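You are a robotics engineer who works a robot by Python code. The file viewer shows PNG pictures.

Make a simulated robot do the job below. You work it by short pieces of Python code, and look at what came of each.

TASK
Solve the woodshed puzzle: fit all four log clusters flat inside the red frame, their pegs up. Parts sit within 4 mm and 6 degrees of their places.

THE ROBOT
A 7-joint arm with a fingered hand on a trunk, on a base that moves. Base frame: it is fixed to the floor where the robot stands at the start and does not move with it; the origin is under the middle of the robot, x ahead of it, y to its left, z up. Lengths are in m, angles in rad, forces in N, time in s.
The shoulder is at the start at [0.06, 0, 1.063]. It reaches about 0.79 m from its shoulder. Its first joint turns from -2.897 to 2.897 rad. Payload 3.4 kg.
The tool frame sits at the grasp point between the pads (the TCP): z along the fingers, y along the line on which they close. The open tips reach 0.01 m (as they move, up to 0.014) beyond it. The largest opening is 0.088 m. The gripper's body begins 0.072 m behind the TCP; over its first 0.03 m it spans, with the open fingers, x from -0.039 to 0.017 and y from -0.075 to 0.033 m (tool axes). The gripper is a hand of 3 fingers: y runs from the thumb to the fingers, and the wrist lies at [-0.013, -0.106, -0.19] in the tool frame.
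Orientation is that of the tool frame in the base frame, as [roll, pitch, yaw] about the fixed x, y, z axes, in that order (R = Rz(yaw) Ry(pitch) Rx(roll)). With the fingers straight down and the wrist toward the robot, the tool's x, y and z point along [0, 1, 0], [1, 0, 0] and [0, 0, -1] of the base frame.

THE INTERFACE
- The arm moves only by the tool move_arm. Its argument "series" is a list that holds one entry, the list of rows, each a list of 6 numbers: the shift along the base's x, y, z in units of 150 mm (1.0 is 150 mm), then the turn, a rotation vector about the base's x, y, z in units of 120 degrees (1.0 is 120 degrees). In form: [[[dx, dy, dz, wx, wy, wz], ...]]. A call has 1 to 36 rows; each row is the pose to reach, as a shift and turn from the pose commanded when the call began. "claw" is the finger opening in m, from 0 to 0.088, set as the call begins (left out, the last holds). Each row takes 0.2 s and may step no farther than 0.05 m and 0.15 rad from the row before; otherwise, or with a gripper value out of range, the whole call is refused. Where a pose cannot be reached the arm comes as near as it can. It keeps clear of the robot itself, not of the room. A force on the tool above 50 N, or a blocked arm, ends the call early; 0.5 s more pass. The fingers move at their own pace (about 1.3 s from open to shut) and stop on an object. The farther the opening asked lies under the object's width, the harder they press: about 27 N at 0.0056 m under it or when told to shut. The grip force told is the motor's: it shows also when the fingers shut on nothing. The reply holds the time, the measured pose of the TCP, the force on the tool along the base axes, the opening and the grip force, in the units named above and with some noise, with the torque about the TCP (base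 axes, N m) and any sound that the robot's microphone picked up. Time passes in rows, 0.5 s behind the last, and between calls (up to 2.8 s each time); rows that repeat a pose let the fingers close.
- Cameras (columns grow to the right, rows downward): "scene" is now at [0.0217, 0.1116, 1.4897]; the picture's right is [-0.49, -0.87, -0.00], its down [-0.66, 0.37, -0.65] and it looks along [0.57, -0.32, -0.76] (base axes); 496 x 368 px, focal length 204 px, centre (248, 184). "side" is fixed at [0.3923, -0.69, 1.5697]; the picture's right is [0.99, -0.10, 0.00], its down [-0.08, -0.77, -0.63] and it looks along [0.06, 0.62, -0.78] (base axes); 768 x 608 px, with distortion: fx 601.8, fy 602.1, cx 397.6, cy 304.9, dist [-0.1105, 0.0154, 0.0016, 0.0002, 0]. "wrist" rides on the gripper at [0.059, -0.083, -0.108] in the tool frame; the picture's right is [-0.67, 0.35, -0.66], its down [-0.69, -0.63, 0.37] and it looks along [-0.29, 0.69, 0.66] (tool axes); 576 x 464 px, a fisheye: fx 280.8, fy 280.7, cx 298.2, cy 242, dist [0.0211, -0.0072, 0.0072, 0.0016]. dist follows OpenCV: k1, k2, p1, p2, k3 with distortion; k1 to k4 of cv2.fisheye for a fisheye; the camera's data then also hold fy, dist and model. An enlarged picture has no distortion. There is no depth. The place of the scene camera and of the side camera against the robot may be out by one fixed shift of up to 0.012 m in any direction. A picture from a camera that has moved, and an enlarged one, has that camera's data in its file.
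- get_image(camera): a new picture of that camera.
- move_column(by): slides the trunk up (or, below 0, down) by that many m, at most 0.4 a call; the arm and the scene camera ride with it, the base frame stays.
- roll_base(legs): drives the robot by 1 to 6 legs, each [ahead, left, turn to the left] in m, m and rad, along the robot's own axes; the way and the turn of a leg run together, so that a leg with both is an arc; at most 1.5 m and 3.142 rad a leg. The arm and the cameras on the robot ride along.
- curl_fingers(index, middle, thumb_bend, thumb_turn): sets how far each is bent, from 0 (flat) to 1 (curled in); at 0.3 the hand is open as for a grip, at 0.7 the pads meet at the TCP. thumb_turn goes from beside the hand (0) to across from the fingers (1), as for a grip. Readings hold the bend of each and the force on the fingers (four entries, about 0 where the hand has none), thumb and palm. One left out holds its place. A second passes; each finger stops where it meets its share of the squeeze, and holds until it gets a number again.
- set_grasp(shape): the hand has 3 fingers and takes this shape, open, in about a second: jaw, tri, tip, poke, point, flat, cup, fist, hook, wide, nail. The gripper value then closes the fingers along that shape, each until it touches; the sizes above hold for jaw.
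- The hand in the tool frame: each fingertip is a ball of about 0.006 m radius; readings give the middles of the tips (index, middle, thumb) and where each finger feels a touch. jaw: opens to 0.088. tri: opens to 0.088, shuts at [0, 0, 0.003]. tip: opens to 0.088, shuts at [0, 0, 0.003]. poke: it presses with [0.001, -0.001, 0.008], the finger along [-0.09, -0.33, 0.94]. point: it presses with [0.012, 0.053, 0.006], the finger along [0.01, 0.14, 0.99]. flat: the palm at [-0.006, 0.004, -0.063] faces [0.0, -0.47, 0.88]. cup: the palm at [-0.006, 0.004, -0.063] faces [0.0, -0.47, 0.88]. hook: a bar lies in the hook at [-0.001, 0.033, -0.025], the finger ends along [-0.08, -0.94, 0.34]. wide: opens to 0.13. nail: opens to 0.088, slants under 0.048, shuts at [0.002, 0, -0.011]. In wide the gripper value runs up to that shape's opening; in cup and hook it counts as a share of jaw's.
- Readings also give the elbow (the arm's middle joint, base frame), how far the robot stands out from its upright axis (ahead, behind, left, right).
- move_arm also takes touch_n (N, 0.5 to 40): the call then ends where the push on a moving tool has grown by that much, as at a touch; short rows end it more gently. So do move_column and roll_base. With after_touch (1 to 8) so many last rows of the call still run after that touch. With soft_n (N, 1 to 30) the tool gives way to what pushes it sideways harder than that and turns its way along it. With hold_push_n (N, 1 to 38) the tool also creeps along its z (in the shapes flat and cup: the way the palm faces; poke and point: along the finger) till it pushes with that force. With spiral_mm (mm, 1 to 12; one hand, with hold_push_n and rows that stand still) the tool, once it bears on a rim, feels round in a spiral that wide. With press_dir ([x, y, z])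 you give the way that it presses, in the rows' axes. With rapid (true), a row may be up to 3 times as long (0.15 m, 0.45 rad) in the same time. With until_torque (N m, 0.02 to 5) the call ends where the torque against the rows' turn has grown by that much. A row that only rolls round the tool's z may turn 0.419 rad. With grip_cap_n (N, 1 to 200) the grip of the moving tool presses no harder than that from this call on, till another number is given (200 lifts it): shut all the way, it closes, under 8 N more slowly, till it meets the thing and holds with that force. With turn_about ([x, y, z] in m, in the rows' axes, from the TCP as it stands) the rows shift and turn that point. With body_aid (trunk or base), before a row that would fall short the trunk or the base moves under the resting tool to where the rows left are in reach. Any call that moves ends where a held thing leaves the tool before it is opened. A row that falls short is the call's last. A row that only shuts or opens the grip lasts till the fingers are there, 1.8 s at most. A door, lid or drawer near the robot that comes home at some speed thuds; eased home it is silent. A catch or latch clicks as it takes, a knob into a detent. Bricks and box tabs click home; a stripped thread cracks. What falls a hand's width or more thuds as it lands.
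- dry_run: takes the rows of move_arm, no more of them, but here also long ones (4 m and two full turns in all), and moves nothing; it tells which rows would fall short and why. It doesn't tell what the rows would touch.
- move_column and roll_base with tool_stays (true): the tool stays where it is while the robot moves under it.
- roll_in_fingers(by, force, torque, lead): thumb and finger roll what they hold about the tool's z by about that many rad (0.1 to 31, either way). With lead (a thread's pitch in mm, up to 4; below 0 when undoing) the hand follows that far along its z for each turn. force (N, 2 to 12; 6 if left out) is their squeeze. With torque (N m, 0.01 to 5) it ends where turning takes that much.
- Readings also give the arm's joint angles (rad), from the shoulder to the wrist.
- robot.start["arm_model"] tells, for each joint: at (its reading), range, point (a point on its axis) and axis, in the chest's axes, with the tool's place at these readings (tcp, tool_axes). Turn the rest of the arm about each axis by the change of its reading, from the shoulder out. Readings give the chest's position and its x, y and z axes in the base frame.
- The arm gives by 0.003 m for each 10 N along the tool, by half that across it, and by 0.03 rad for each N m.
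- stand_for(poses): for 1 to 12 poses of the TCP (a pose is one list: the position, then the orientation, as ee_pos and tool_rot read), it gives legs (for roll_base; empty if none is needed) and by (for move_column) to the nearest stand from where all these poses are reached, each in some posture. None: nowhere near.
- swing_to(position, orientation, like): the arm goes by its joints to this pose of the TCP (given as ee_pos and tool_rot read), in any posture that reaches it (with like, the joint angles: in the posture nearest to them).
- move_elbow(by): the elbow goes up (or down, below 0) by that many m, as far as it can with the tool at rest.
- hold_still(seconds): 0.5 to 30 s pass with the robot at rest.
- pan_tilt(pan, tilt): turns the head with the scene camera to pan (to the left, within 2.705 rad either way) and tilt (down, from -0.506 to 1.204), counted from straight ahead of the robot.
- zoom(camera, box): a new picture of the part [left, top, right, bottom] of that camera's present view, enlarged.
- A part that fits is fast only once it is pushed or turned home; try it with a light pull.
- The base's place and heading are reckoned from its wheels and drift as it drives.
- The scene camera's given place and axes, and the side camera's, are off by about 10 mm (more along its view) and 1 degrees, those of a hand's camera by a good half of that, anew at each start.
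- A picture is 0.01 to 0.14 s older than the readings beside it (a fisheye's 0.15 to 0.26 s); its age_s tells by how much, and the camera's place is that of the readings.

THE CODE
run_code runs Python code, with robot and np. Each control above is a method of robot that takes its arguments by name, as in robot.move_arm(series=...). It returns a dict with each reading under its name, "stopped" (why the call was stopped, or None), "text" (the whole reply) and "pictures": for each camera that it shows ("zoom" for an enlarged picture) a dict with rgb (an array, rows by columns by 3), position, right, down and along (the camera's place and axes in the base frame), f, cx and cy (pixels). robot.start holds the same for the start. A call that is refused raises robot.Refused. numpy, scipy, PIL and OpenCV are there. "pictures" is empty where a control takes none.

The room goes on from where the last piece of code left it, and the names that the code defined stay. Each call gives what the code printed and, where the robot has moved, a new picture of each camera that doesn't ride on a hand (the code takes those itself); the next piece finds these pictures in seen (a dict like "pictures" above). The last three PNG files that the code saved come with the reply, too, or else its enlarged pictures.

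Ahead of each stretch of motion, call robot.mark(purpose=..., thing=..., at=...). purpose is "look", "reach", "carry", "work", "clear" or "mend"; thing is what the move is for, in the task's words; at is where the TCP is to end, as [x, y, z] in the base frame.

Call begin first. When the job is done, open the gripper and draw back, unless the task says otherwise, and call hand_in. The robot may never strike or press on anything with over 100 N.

Request:
begin()

```text
The code runs in /workdir/runs/start0.
time_s: 0.0
ee_pos: [0.2106, -0.3153, 1.1207]
tool_rot: [3.14, 0.0, 1.569]
force: [-0.5, -0.5, -0.3]
torque: [-0.02, -0.03, 0.01]
grip_width: 0.0874
gripper_force: 0.1
shape: jaw
bend: [0.3, 0.3, 0.3, 0.97]
finger forces: [0.0, 0.1, 0.1, 0.0, 0.0, 0.1]
fingertips: [[0.005, 0.0492, 0.0024], [-0.0095, 0.0504, 0.0028], [-0.0003, -0.0502, 0.0012]]
joint angles: [-0.255, -0.595, -1.257, 1.789, -0.016, 1.197, -1.042]
elbow: [-0.066, -0.0679, 1.2846]
trunk travel left (down, up): [-0.536, 0.054]
robot x, y, heading: [0.0023, -0.0011, -0.002]
stands out: [0.274, 0.245, 0.238, 0.375]
chest position: [-0.0003, -0.0005, 1.0632]
chest axes: [[1.0, 0.0, 0.001], [0.0, 1.0, 0.0], [-0.001, 0.0, 1.0]]
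head pan, tilt: [-0.51, 0.86]
at 0 s; pictures: scene, side
```

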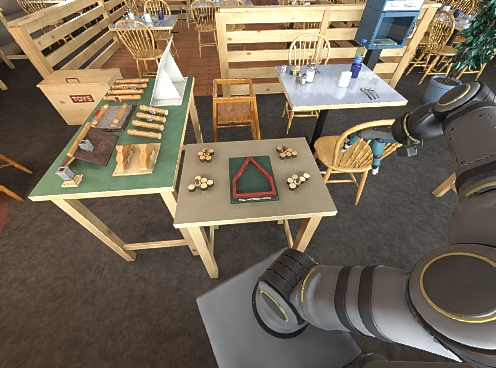

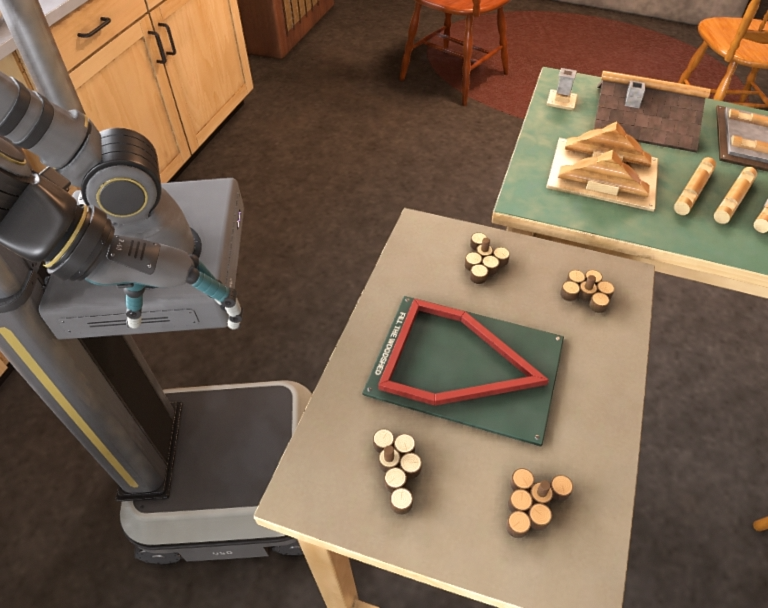

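```python
import pickle, cv2
from PIL import Image
print(robot.start.keys())
print(robot.start['text'] if 'text' in robot.start else '')
for k,v in robot.start['pictures'].items():
    print(k,{a:(b if a!='rgb' else b.shape) for a,b in v.items()})
print(robot.start['arm_model'])
r=robot.zoom(camera='side',box=[340,200,660,560])
print(r['text'])
print({a:(b if a!='rgb' else b.shape) for a,b in r['pictures']['zoom'].items()})
r=robot.zoom(camera='scene',box=[170,130,340,230])
print({a:(b if a!='rgb' else b.shape) for a,b in r['pictures']['zoom'].items()})
```

```text
dict_keys(['stopped', 'text', 'time_s', 'ee_pos', 'tool_rot', 'force', 'torque', 'grip_width', 'gripper_force', 'shape', 'bend', 'finger forces', 'fingertips', 'joint angles', 'elbow', 'trunk travel left (down, up)', 'robot x, y, heading', 'stands out', 'chest position', 'chest axes', 'head pan, tilt', 'pictures', 'arm_model'])
time_s: 0.0
ee_pos: [0.2106, -0.3153, 1.1207]
tool_rot: [3.14, 0.0, 1.569]
force: [-0.5, -0.5, -0.3]
torque: [-0.02, -0.03, 0.01]
grip_width: 0.0874
gripper_force: 0.1
shape: jaw
bend: [0.3, 0.3, 0.3, 0.97]
finger forces: [0.0, 0.1, 0.1, 0.0, 0.0, 0.1]
fingertips: [[0.005, 0.0492, 0.0024], [-0.0095, 0.0504, 0.0028], [-0.0003, -0.0502, 0.0012]]
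joint angles: [-0.255, -0.595, -1.257, 1.789, -0.016, 1.197, -1.042]
elbow: [-0.066, -0.0679, 1.2846]
trunk travel left (down, up): [-0.536, 0.054]
robot x, y, heading: [0.0023, -0.0011, -0.002]
stands out: [0.274, 0.245, 0.238, 0.375]
chest position: [-0.0003, -0.0005, 1.0632]
chest axes: [[1.0, 0.0, 0.001], [0.0, 1.0, 0.0], [-0.001, 0.0, 1.0]]
head pan, tilt: [-0.51, 0.86]
scene {'position': array([0.0217, 0.1116, 1.4897]), 'right': array([-4.872e-01, -8.733e-01, -5.000e-04]), 'down': array([-0.6616,  0.3694, -0.6526]), 'along': array([ 0.5701, -0.3176, -0.7577]), 'f': 204.1, 'cx': 248.0, 'cy': 184.0, 'age_s': 0.107, 'rgb': (368, 496, 3)}
wrist {'position': array([ 0.1279, -0.256 ,  1.2303]), 'right': array([ 0.347 , -0.672 ,  0.6542]), 'down': array([-0.6305, -0.6835, -0.3677]), 'along': array([ 0.6943, -0.2849, -0.6609]), 'f': 280.8, 'cx': 298.2, 'cy': 242.0, 'fy': 280.7, 'dist': array([ 0.0211, -0.0072,  0.0072,  0.0016]), 'model': 'fisheye', 'age_s': 0.186, 'rgb': (464, 576, 3)}
side {'position': array([ 0.3923, -0.69  ,  1.5697]), 'right': array([ 0.995 , -0.0999,  0.    ]), 'down': array([-0.0778, -0.7745, -0.6277]), 'along': array([ 0.0627,  0.6246, -0.7784]), 'f': 601.8, 'cx': 397.6, 'cy': 304.9, 'fy': 602.1, 'dist': array([-0.1105,  0.0154,  0.0016,  0.0002,  0.    ]), 'model': 'radial', 'age_s': 0.132, 'rgb': (608, 768, 3)}
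{'at': [-0.25482, -0.59463, -1.25646, 1.78809, -0.01518, 1.19695, -1.04249], 'range': [[-2.86234, 2.86234], [-1.46608, 2.05949], [-2.56563, 2.56563], [0.03491, 2.56563], [-2.86234, 2.86234], [-2.00713, 2.00713], [-3.00197, 3.00197]], 'point': [[0.0609, 0.0, -0.1532], [0.0611, 0.0, 0.0003], [0.0188, -0.0111, 0.065], [-0.0631, -0.0661, 0.222], [-0.0187, -0.1572, 0.25], [0.1066, -0.3272, 0.2479], [0.1487, -0.3273, 0.1919]], 'axis': [[-0.001, 0.0, -1.0], [-0.2521, 0.9677, 0.0003], [-0.5412, -0.1413, 0.8289], [0.6849, 0.4979, 0.532], [0.5931, -0.8051, -0.0101], [0.6913, 0.5027, 0.5191], [0.6009, -0.0009, -0.7993]], 'slides': [False, False, False, False, False, False, False], 'tcp': [0.2123, -0.3147, 0.058], 'tool_axes': [[0.0018, 1.0, 0.0002], [1.0, -0.0018, -0.0011], [-0.0011, 0.0002, -1.0]]}
1.63 times; it has an f, cx and cy of its own
{'position': array([ 0.3923, -0.69  ,  1.5697]), 'right': array([ 0.995 , -0.0999,  0.    ]), 'down': array([-0.0778, -0.7745, -0.6277]), 'along': array([ 0.0627,  0.6246, -0.7784]), 'f': 980.8, 'cx': 209.0, 'cy': 175.6, 'age_s': 0.132, 'rgb': (608, 768, 3)}
{'position': array([0.0217, 0.1116, 1.4897]), 'right': array([-4.872e-01, -8.733e-01, -5.000e-04]), 'down': array([-0.6616,  0.3694, -0.6526]), 'along': array([ 0.5701, -0.3176, -0.7577]), 'f': 595.4, 'cx': 227.6, 'cy': 195.7, 'age_s': 0.107, 'rgb': (368, 496, 3)}
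at 0 s; pictures: 002_zoom.png, 003_zoom.png
```

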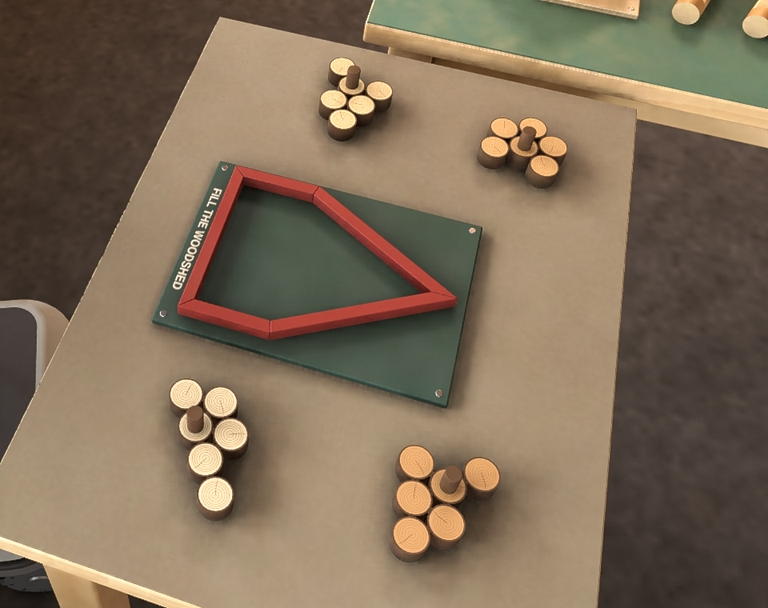

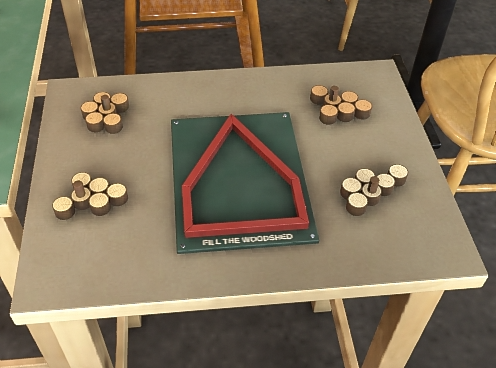

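```python
Z={}
def zoom(name,cam,box):
    r=robot.zoom(camera=cam,box=box)
    Z[name]=r['pictures']['zoom']; return Z[name]
def save(name,img):
    Image.fromarray(img).save(name)
cs={'A':(398,468),'B':(540,500),'C':(487,258),'D':(587,290)}
for k,(u,v) in cs.items():
    p=zoom('side'+k,'side',[u-64,v-51,u+64,v+51])
    print(k,p['f'],p['cx'],p['cy'])
zoom('sideF','side',[350,275,580,457])
save('m1.png',np.vstack([np.hstack([Z['sideC']['rgb'],Z['sideD']['rgb']]),np.hstack([Z['sideA']['rgb'],Z['sideB']['rgb']])]))
save('m2.png',Z['sideF']['rgb'])
save('m3.png',robot.start['pictures']['wrist']['rgb'])
```

```text
A 3498.3 381.7 -653.1
B 3377.6 -435.0 -814.3
C 3547.8 -148.0 583.7
D 3476.4 -728.1 392.9
at 0 s; pictures: m1.png, m2.png, m3.png
```

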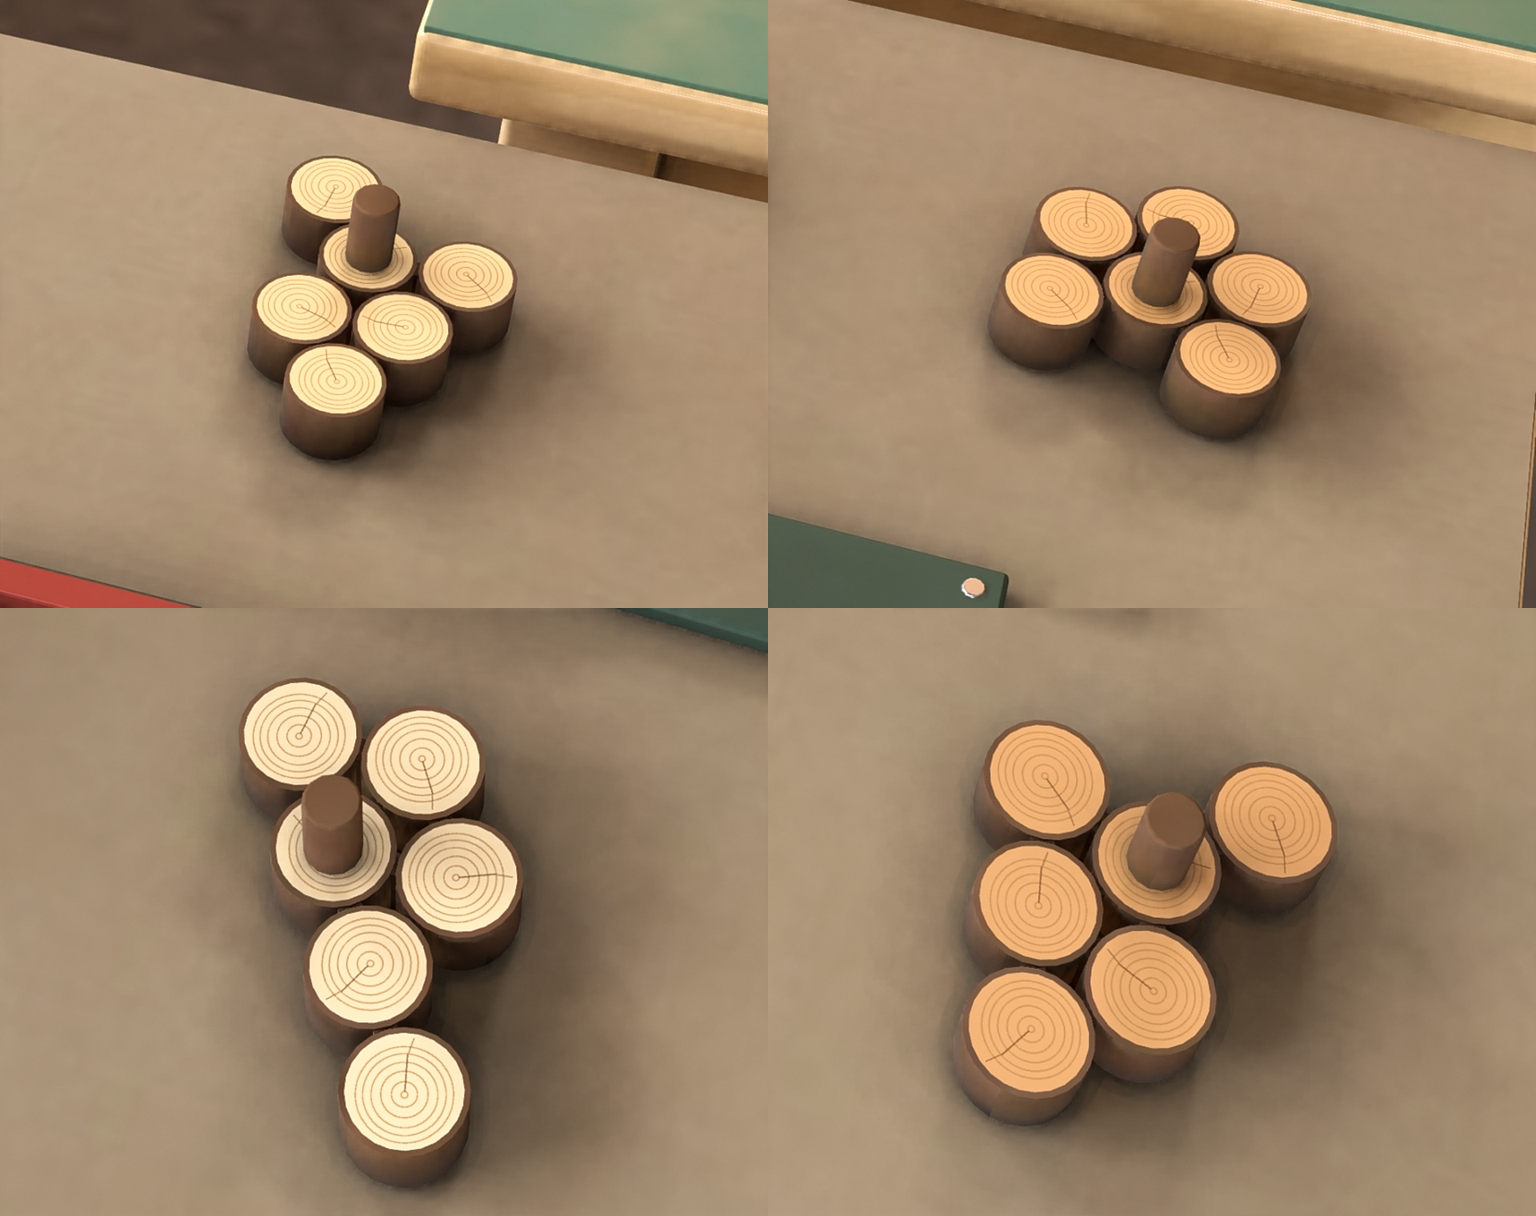

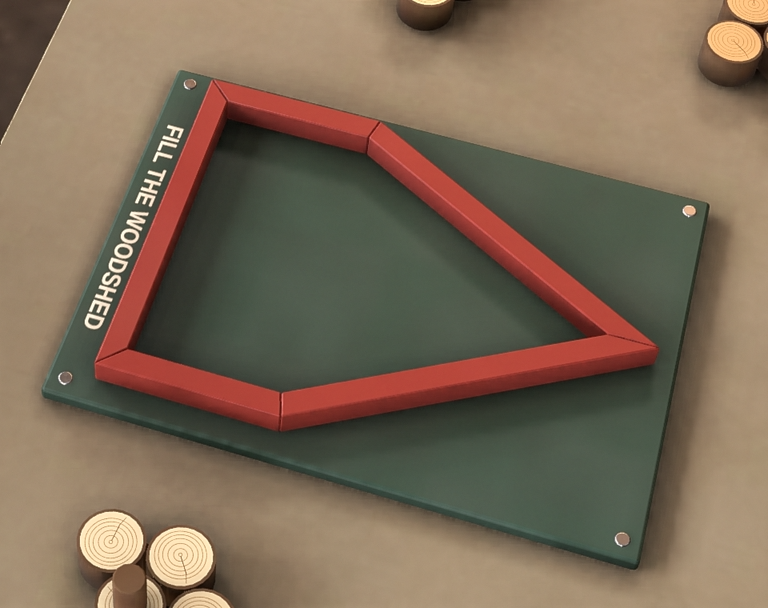

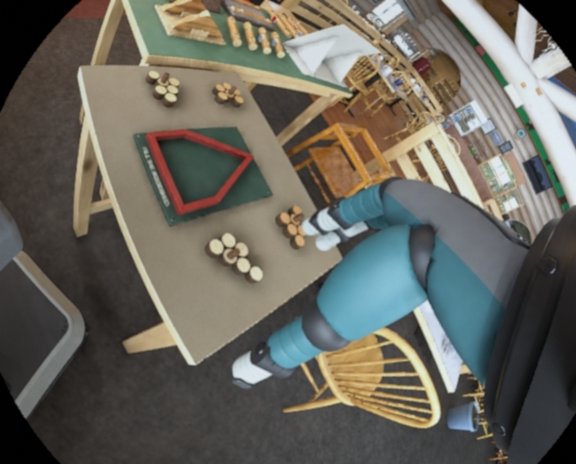

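```python
cs2={'A':(298,181),'B':(287,152),'C':(201,184),'D':(206,155)}
for k,(u,v) in cs2.items():
    p=zoom('scene'+k,'scene',[u-31,v-23,u+31,v+23])
    print(k,p['f'],p['cx'],p['cy'],p['rgb'].shape)
p=zoom('sceneF','scene',[213,149,295,210]);print(p['f'],p['cx'],p['cy'])
save('m1.png',np.vstack([np.hstack([Z['sceneD']['rgb'],Z['sceneB']['rgb']]),np.hstack([Z['sceneC']['rgb'],Z['sceneA']['rgb']])]))
save('m2.png',cv2.resize(Z['sceneF']['rgb'],None,fx=2,fy=2,interpolation=cv2.INTER_CUBIC))
p=zoom('wristAll','wrist',[110,50,340,300]);print({a:(b if a!='rgb' else b.shape) for a,b in p.items()})
save('m3.png',cv2.resize(p['rgb'],None,fx=2,fy=2,interpolation=cv2.INTER_CUBIC))
```

```text
A 1632.5 -152.0 208.0 (368, 496, 3)
B 1632.5 -64.0 440.0 (368, 496, 3)
C 1632.5 624.0 184.0 (368, 496, 3)
D 1632.5 584.0 416.0 (368, 496, 3)
1231.1 211.8 211.1
{'position': array([ 0.1279, -0.256 ,  1.2303]), 'right': array([ 0.347 , -0.672 ,  0.6542]), 'down': array([-0.6305, -0.6835, -0.3677]), 'along': array([ 0.6943, -0.2849, -0.6609]), 'f': 470.9, 'cx': 471.7, 'cy': 460.2, 'age_s': 0.186, 'rgb': (576, 576, 3)}
at 0 s; pictures: m1.png, m2.png, m3.png
```

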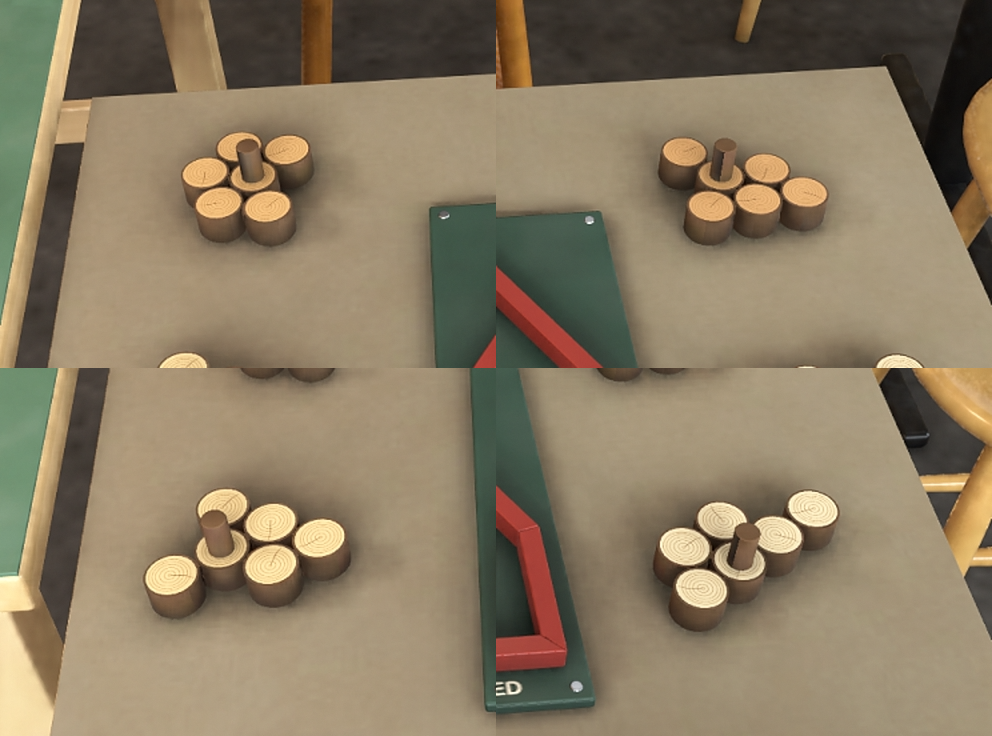

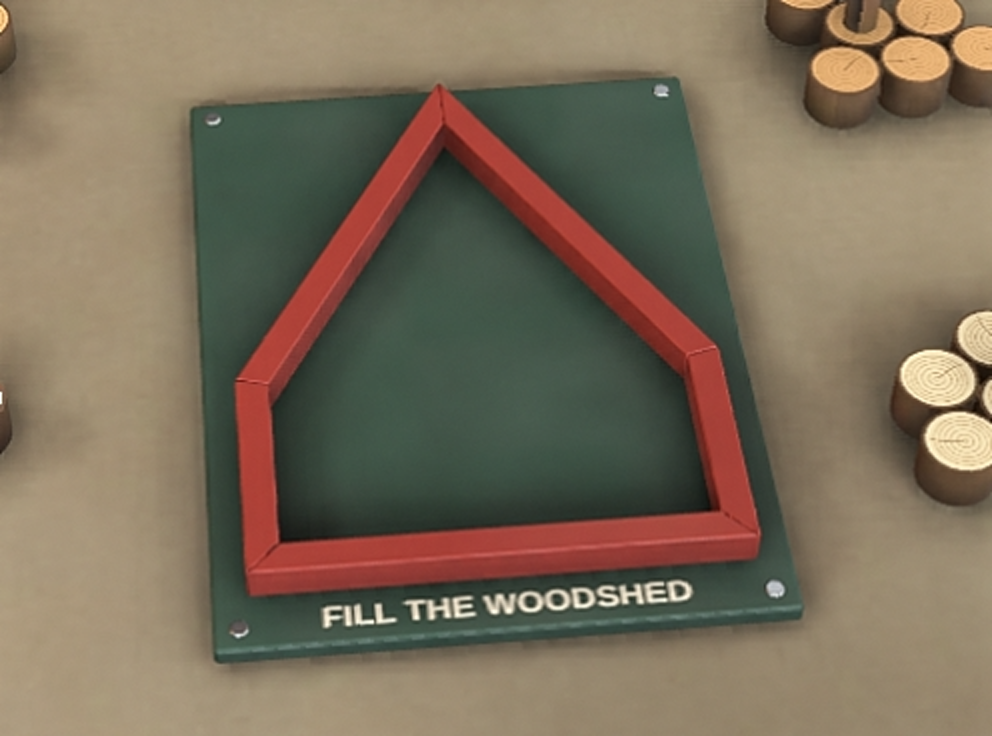

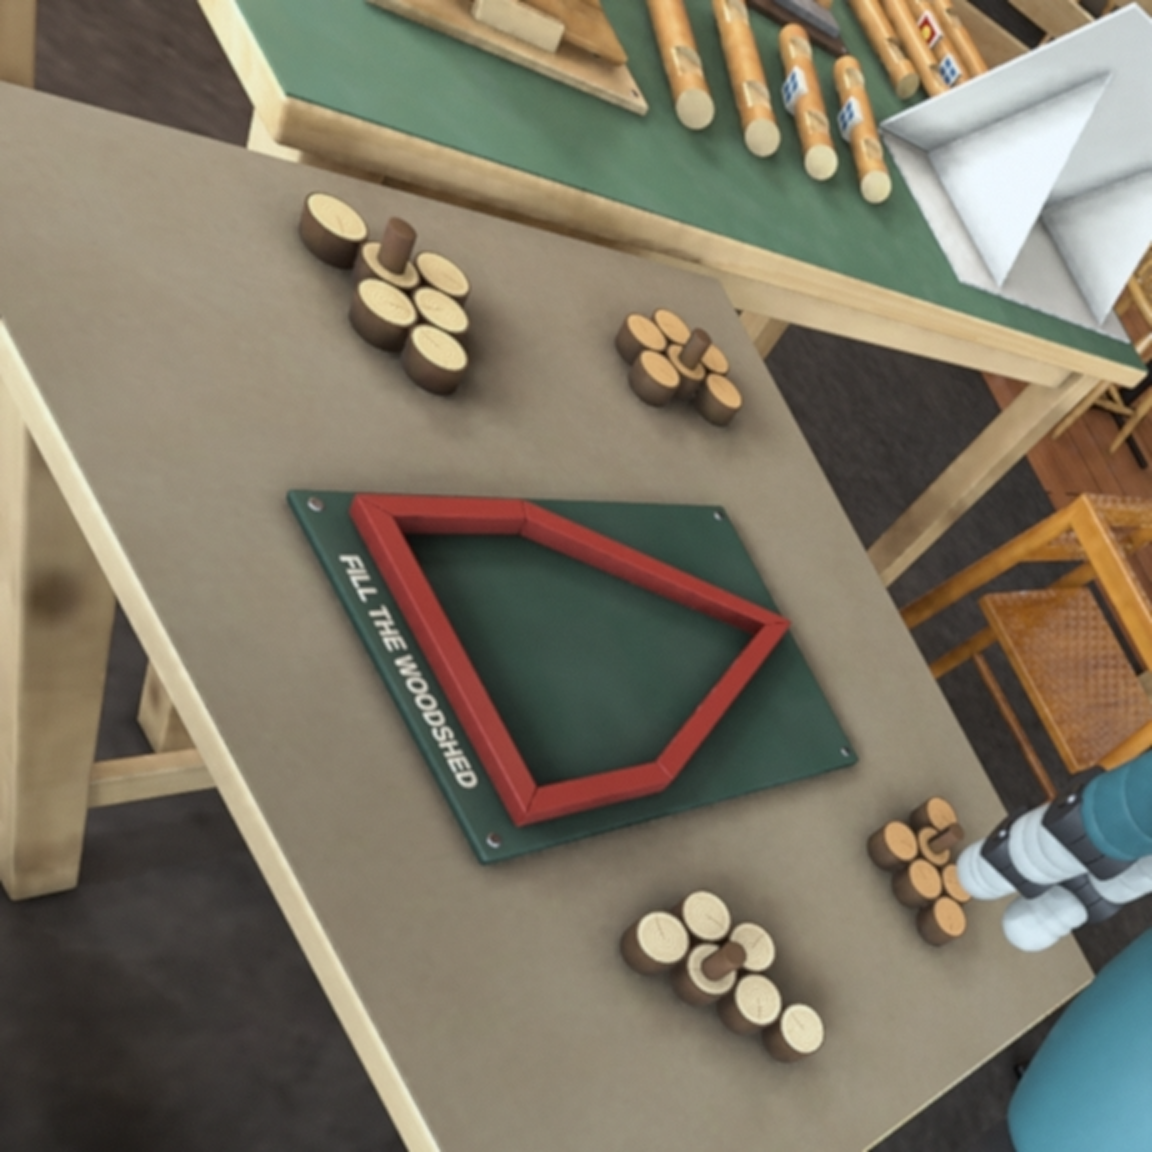

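```python
from scipy.optimize import least_squares
from scipy.spatial.transform import Rotation as Rot
from scipy import ndimage as ndi
np.set_printoptions(precision=4,suppress=True,linewidth=150)
def camR(p):
    R=np.array([p['right'],p['down'],p['along']]).T
    U,S,Vt=np.linalg.svd(R); return U@Vt
def ray(p,u,v):
    d=camR(p)@np.array([(u-p['cx'])/p['f'],(v-p['cy'])/p['f'],1.]); return np.array(p['position']),d/np.linalg.norm(d)
def tri(rays):
    A=np.zeros((3,3));b=np.zeros(3)
    for o,d in rays:
        M=np.eye(3)-np.outer(d,d);A+=M;b+=M@o
    x=np.linalg.solve(A,b)
    return x,[np.linalg.norm(np.cross(x-o,d)) for o,d in rays]
side={'C':[(335,187),(367,258),(466,274),(299,306),(405,327),(336,381),(376,200)],
'D':[(1086,225),(1187,223),(1050,289),(1155,288),(1260,287),(1229,358),(1175,236)],
'A':[(299,736),(422,759),(333,847),(456,877),(370,963),(404,1094),(331,802)],
'B':[(1045,776),(1272,818),(1156,860),(1038,905),(1153,990),(1031,1029),(1174,821)]}
off={'C':(0,0),'D':(768,0),'A':(0,608),'B':(768,608)}
side={k:np.array(v,float)-off[k] for k,v in side.items()}
scene={'C':[(173,573),(221,547),(222,506),(271,564),(270,522),(321,537),(214,519)],
'D':[(219,204),(205,173),(268,207),(253,177),(239,148),(288,150),(248,146)],
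'A':[(701,588),(683,547),(739,562),(720,520),(777,535),(812,509),(747,532)],
'B':[(710,206),(683,152),(719,177),(757,199),(766,168),(804,191),(725,145)]}
off2={'D':(0,0),'B':(496,0),'C':(0,368),'A':(496,368)}
scene={k:np.array(v,float)-off2[k] for k,v in scene.items()}
for k in 'ABCD':
    for a,b in zip(side[k],scene[k]):
        x,e=tri([ray(Z['side'+k],*a),ray(Z['scene'+k],*b)]);print(k,x,np.round(e,4))
sF=[(227,102),(368,137),(608,334),(282,393),(129,349),(214,80),(379,121),(657,347),(96,362),(190,84),(689,211),(622,539),(65,378)]
cF=np.array([(279,544),(269,383),(444,124),(686,355),(722,511),(247,573),(235,380),(440,85),(760,534),(238,628),(212,119),(661,90),(775,589)])/2
for a,b in zip(sF,cF):
    x,e=tri([ray(Z['sideF'],*a),ray(Z['sceneF'],*b)]);print(x,np.round(e,4))
```

```text
A [ 0.4128 -0.3244  0.8338] [0.0034 0.0034]
A [ 0.4402 -0.3332  0.8345] [0.0035 0.0035]
A [ 0.4176 -0.3527  0.8344] [0.0029 0.0029]
A [ 0.4452 -0.3623  0.8353] [0.0041 0.0041]
A [ 0.4227 -0.3815  0.836 ] [0.0024 0.0024]
A [ 0.4278 -0.4108  0.8359] [0.0032 0.0032]
A [ 0.4176 -0.3528  0.8579] [0.0032 0.0032]
B [ 0.5873 -0.3989  0.8375] [0.005 0.005]
B [ 0.6359 -0.4134  0.8378] [0.0054 0.0054]
B [ 0.6075 -0.4201  0.8364] [0.0049 0.0049]
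B [ 0.579  -0.4277  0.8372] [0.0051 0.0051]
B [ 0.5991 -0.449   0.838 ] [0.0048 0.0048]
B [ 0.5702 -0.4552  0.8392] [0.0044 0.0044]
B [ 0.607  -0.4206  0.8609] [0.0054 0.0054]
C [0.6149 0.0474 0.8278] [0.0068 0.0068]
C [0.6195 0.0188 0.8272] [0.0074 0.0074]
C [0.6464 0.0083 0.8285] [0.0073 0.0073]
C [0.5955 0.0001 0.8281] [0.0067 0.0067]
C [ 0.6245 -0.0103  0.8274] [0.0067 0.0067]
C [ 0.6005 -0.0301  0.8283] [0.0064 0.0064]
C [0.619  0.0187 0.8506] [0.0068 0.0068]
D [ 0.7619 -0.0573  0.8292] [0.0077 0.0077]
D [ 0.7909 -0.0598  0.8301] [0.0081 0.0081]
D [ 0.7439 -0.0814  0.8307] [0.0074 0.0074]
D [ 0.7736 -0.0837  0.8304] [0.0075 0.0075]
D [ 0.8032 -0.0861  0.8304] [0.0075 0.0075]
D [ 0.7858 -0.1115  0.8314] [0.0074 0.0074]
D [ 0.7732 -0.0845  0.8541] [0.0079 0.0079]
[ 0.4891 -0.0971  0.8296] [0.005 0.005]
[ 0.553  -0.1262  0.8321] [0.0056 0.0056]
[ 0.6387 -0.2461  0.8344] [0.0056 0.0056]
[ 0.492  -0.2622  0.8341] [0.0043 0.0043]
[ 0.428  -0.234   0.8329] [0.0031 0.0031]
[ 0.4843 -0.0823  0.8287] [0.0047 0.0047]
[ 0.5602 -0.1165  0.8316] [0.0059 0.0059]
[ 0.658  -0.2552  0.8355] [0.0057 0.0057]
[ 0.4132 -0.2394  0.8334] [0.003 0.003]
[ 0.4739 -0.0731  0.8159] [0.0049 0.0049]
[ 0.6983 -0.1742  0.8203] [0.0067 0.0067]
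[ 0.6237 -0.3379  0.8242] [0.0054 0.0054]
[ 0.3994 -0.2378  0.8197] [0.003 0.003]
at 0 s; pictures: none, as the robot has not moved
```

```python
import itertools
P0={}
for k in 'ABCD':
    P0[k]=np.array([tri([ray(Z['side'+k],*a),ray(Z['scene'+k],*b)])[0] for a,b in zip(side[k],scene[k])])
pegi={'A':2,'B':2,'C':1,'D':3}
E=np.array([[1,0],[0.5,np.sqrt(3)/2]])
def R2(a): return np.array([[np.cos(a),-np.sin(a)],[np.sin(a),np.cos(a)]])
shape={};ang0={}
for k in 'ABCD':
    q=P0[k][:6,:2]-P0[k][pegi[k],:2]
    best=None
    for a in np.radians(np.arange(0,60,0.25)):
        ij=(q@R2(a))@np.linalg.inv(E)/0.0298
        e=np.abs(ij-np.round(ij)).sum()
        if best is None or e<best[0]: best=(e,a,np.round(ij).astype(int))
    shape[k]=best[2];ang0[k]=best[1];print(k,best[0],np.degrees(best[1]),best[2].tolist())
# frame lattice: u axis along the bottom row (to the robot's right), v toward the apex
rows=[5,4,5,4,3,2,1]
cells={}
for j,n in enumerate(rows):
    for i in range(n):
        x=i-(n-1)/2; y=j*np.sqrt(3)/2
        ij=np.round(np.array([x,y])@np.linalg.inv(E)).astype(int); cells[tuple(ij)]=(x,y)
def rot60(s,n):
    for _ in range(n): s=np.array([[-b,a+b] for a,b in s])
    return s
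pl={k:[] for k in 'ABCD'}
for k in 'ABCD':
    for n in range(6):
        s=rot60(shape[k],n)
        for c in cells:
            t=frozenset(map(tuple,s+np.array(c)))
            if all(x in cells for x in t): pl[k].append((n,c,t))
sols=[]
def rec(i,used,cur):
    if i==4: sols.append(cur);return
    k='ABCD'[i]
    for n,c,t in pl[k]:
        if not(t&used): rec(i+1,used|t,cur+[(k,n,c,t)])
rec(0,frozenset(),[])
print(len(sols))
thF=np.arctan2(-0.234+0.0971,0.428-0.4891)
print('frame u angle',np.degrees(thF))
for s in sols:
    for k,n,c,t in s:
        d=(np.degrees(thF+n*np.pi/3-ang0[k])+180)%360-180
        print(k,n,cells[c],'turn',round(d,1))
    for j in range(6,-1,-1):
        row=sorted([(cells[c][0],(k.lower() if c==pc else k)) for k,n,pc,t in s for c in t if c[1]==j])
        print(' '*(5-len(row))+' '.join(x[1] for x in row))
fb={'F1':(415,303),'F2':(463,317),'F3':(535,377),'F4':(436,397),'F5':(386,382)}
for k,(u,v) in fb.items(): zoom('side'+k,'side',[u-64,v-51,u+64,v+51])
save('m1.png',np.vstack([np.hstack([Z['sideF1']['rgb'],Z['sideF3']['rgb']]),np.hstack([Z['sideF5']['rgb'],Z['sideF4']['rgb']])]))
```

```text
A 0.15990104921340734 39.75 [[0, 1], [1, 0], [0, 0], [1, -1], [0, -1], [0, -2]]
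B 0.13683694332800195 13.5 [[-1, 1], [1, 0], [0, 0], [-1, 0], [0, -1], [-1, -1]]
C 0.1956101984760957 38.5 [[0, 1], [0, 0], [1, -1], [-1, 0], [0, -1], [-1, -1]]
D 0.12500987857567597 54.25 [[0, 1], [1, 0], [-1, 1], [0, 0], [1, -1], [0, -1]]
1
frame u angle -114.05174070928179
A 0 (-0.5, np.float64(4.330127018922193)) turn -153.8
B 2 (0.5, np.float64(0.8660254037844386)) turn -7.6
C 2 (0.5, np.float64(2.598076211353316)) turn -32.6
D 0 (-1.5, np.float64(0.8660254037844386)) turn -168.3
    A
   a A
  A A C
 A C c C
D D B C C
 d D b B
D D B B B
at 0 s; pictures: m1.png
```

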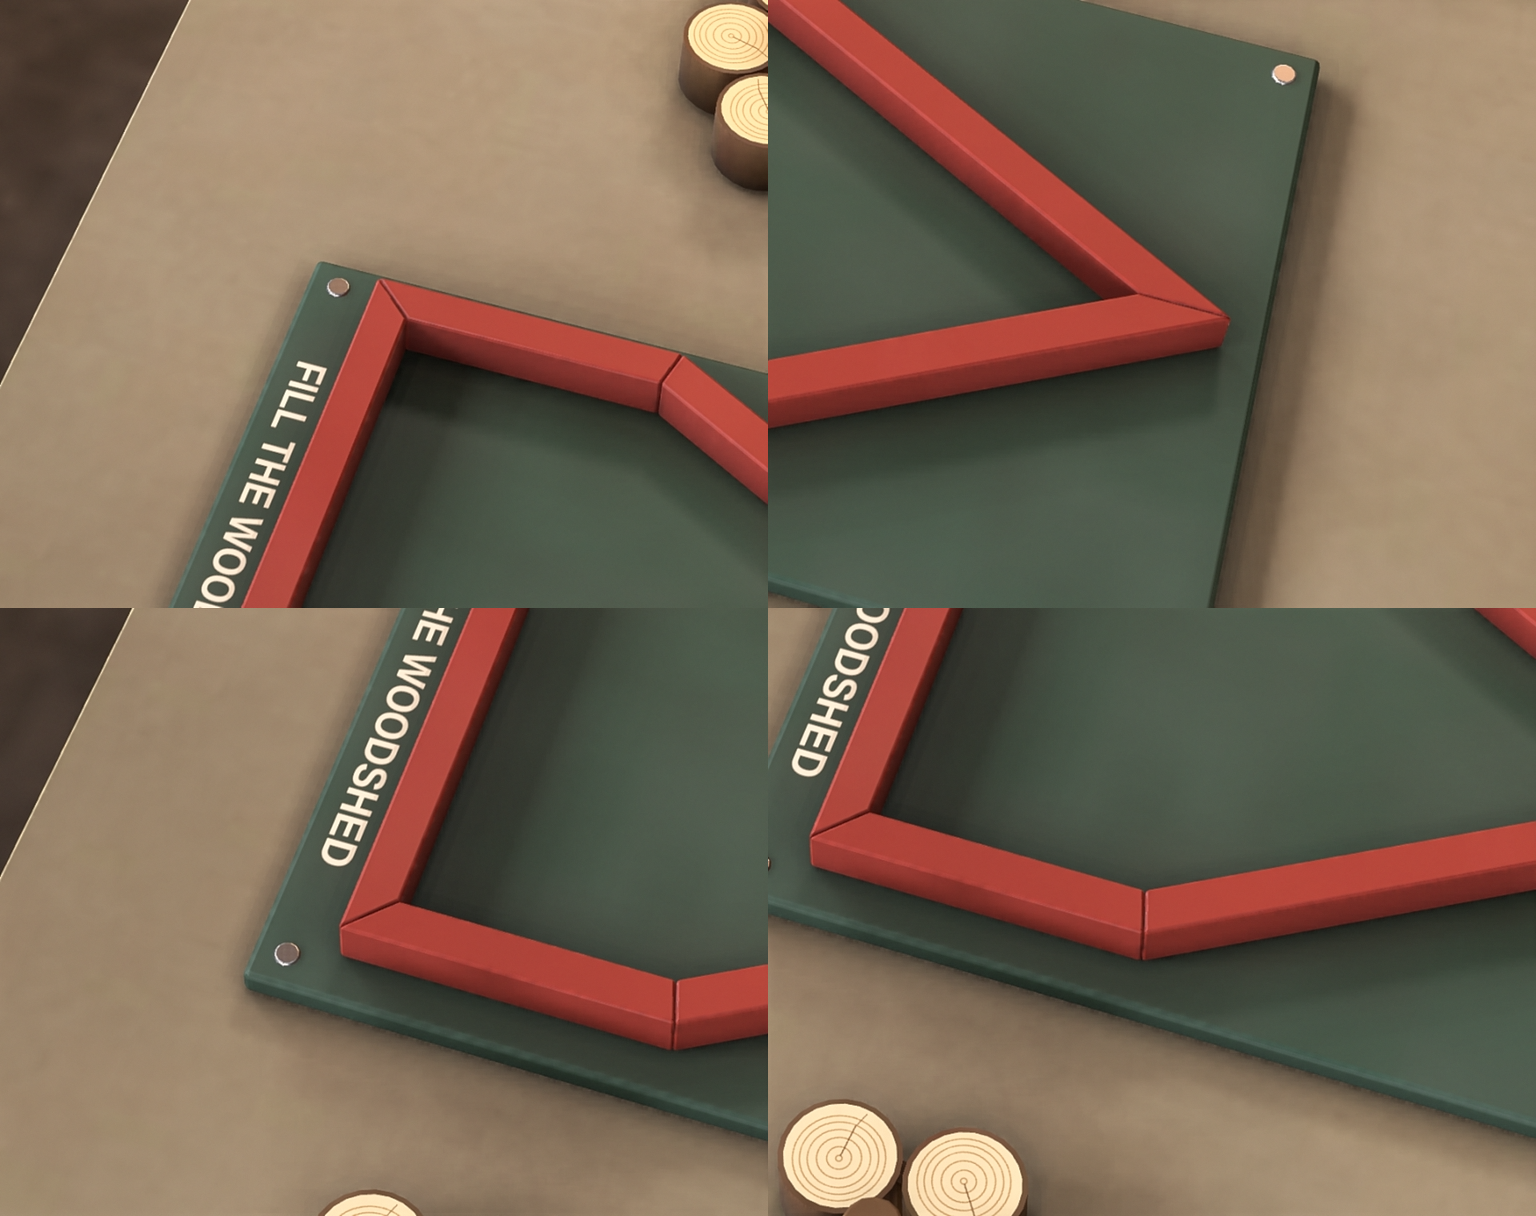

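```python
sol=sols[0]
zoom('sideT1','side',[70,270,198,372]);zoom('sideT2','side',[170,262,298,364])
zoom('sceneT','scene',[330,115,412,176])
zoom('wristA','wrist',[190,220,280,300]);zoom('wristC','wrist',[125,55,205,125]);zoom('wristD','wrist',[190,60,270,130]);zoom('wristF','wrist',[125,110,280,235]);zoom('wristB','wrist',[260,190,350,270])
save('m1.png',np.hstack([Z['sideT1']['rgb'],Z['sideT2']['rgb']]))
save('m2.png',cv2.resize(Z['sceneT']['rgb'],None,fx=2,fy=2,interpolation=cv2.INTER_CUBIC))
for k in ['wristA','wristB','wristC','wristD','wristF']: print(k,Z[k]['rgb'].shape,Z[k]['f'],Z[k]['cx'],Z[k]['cy'],Z[k]['along'])
save('m3.png',cv2.resize(Z['wristF']['rgb'],None,fx=2,fy=2,interpolation=cv2.INTER_CUBIC))
```

```text
wristA (576, 576, 3) 1668.1 684.2 173.0 [ 0.6943 -0.2849 -0.6609]
wristB (576, 576, 3) 1763.2 243.3 365.5 [ 0.6943 -0.2849 -0.6609]
wristC (576, 576, 3) 1201.7 1014.2 1111.1 [ 0.6943 -0.2849 -0.6609]
wristD (576, 576, 3) 1544.2 734.4 1226.9 [ 0.6943 -0.2849 -0.6609]
wristF (576, 576, 3) 821.6 629.2 538.1 [ 0.6943 -0.2849 -0.6609]
at 0 s; pictures: m1.png, m2.png, m3.png
```

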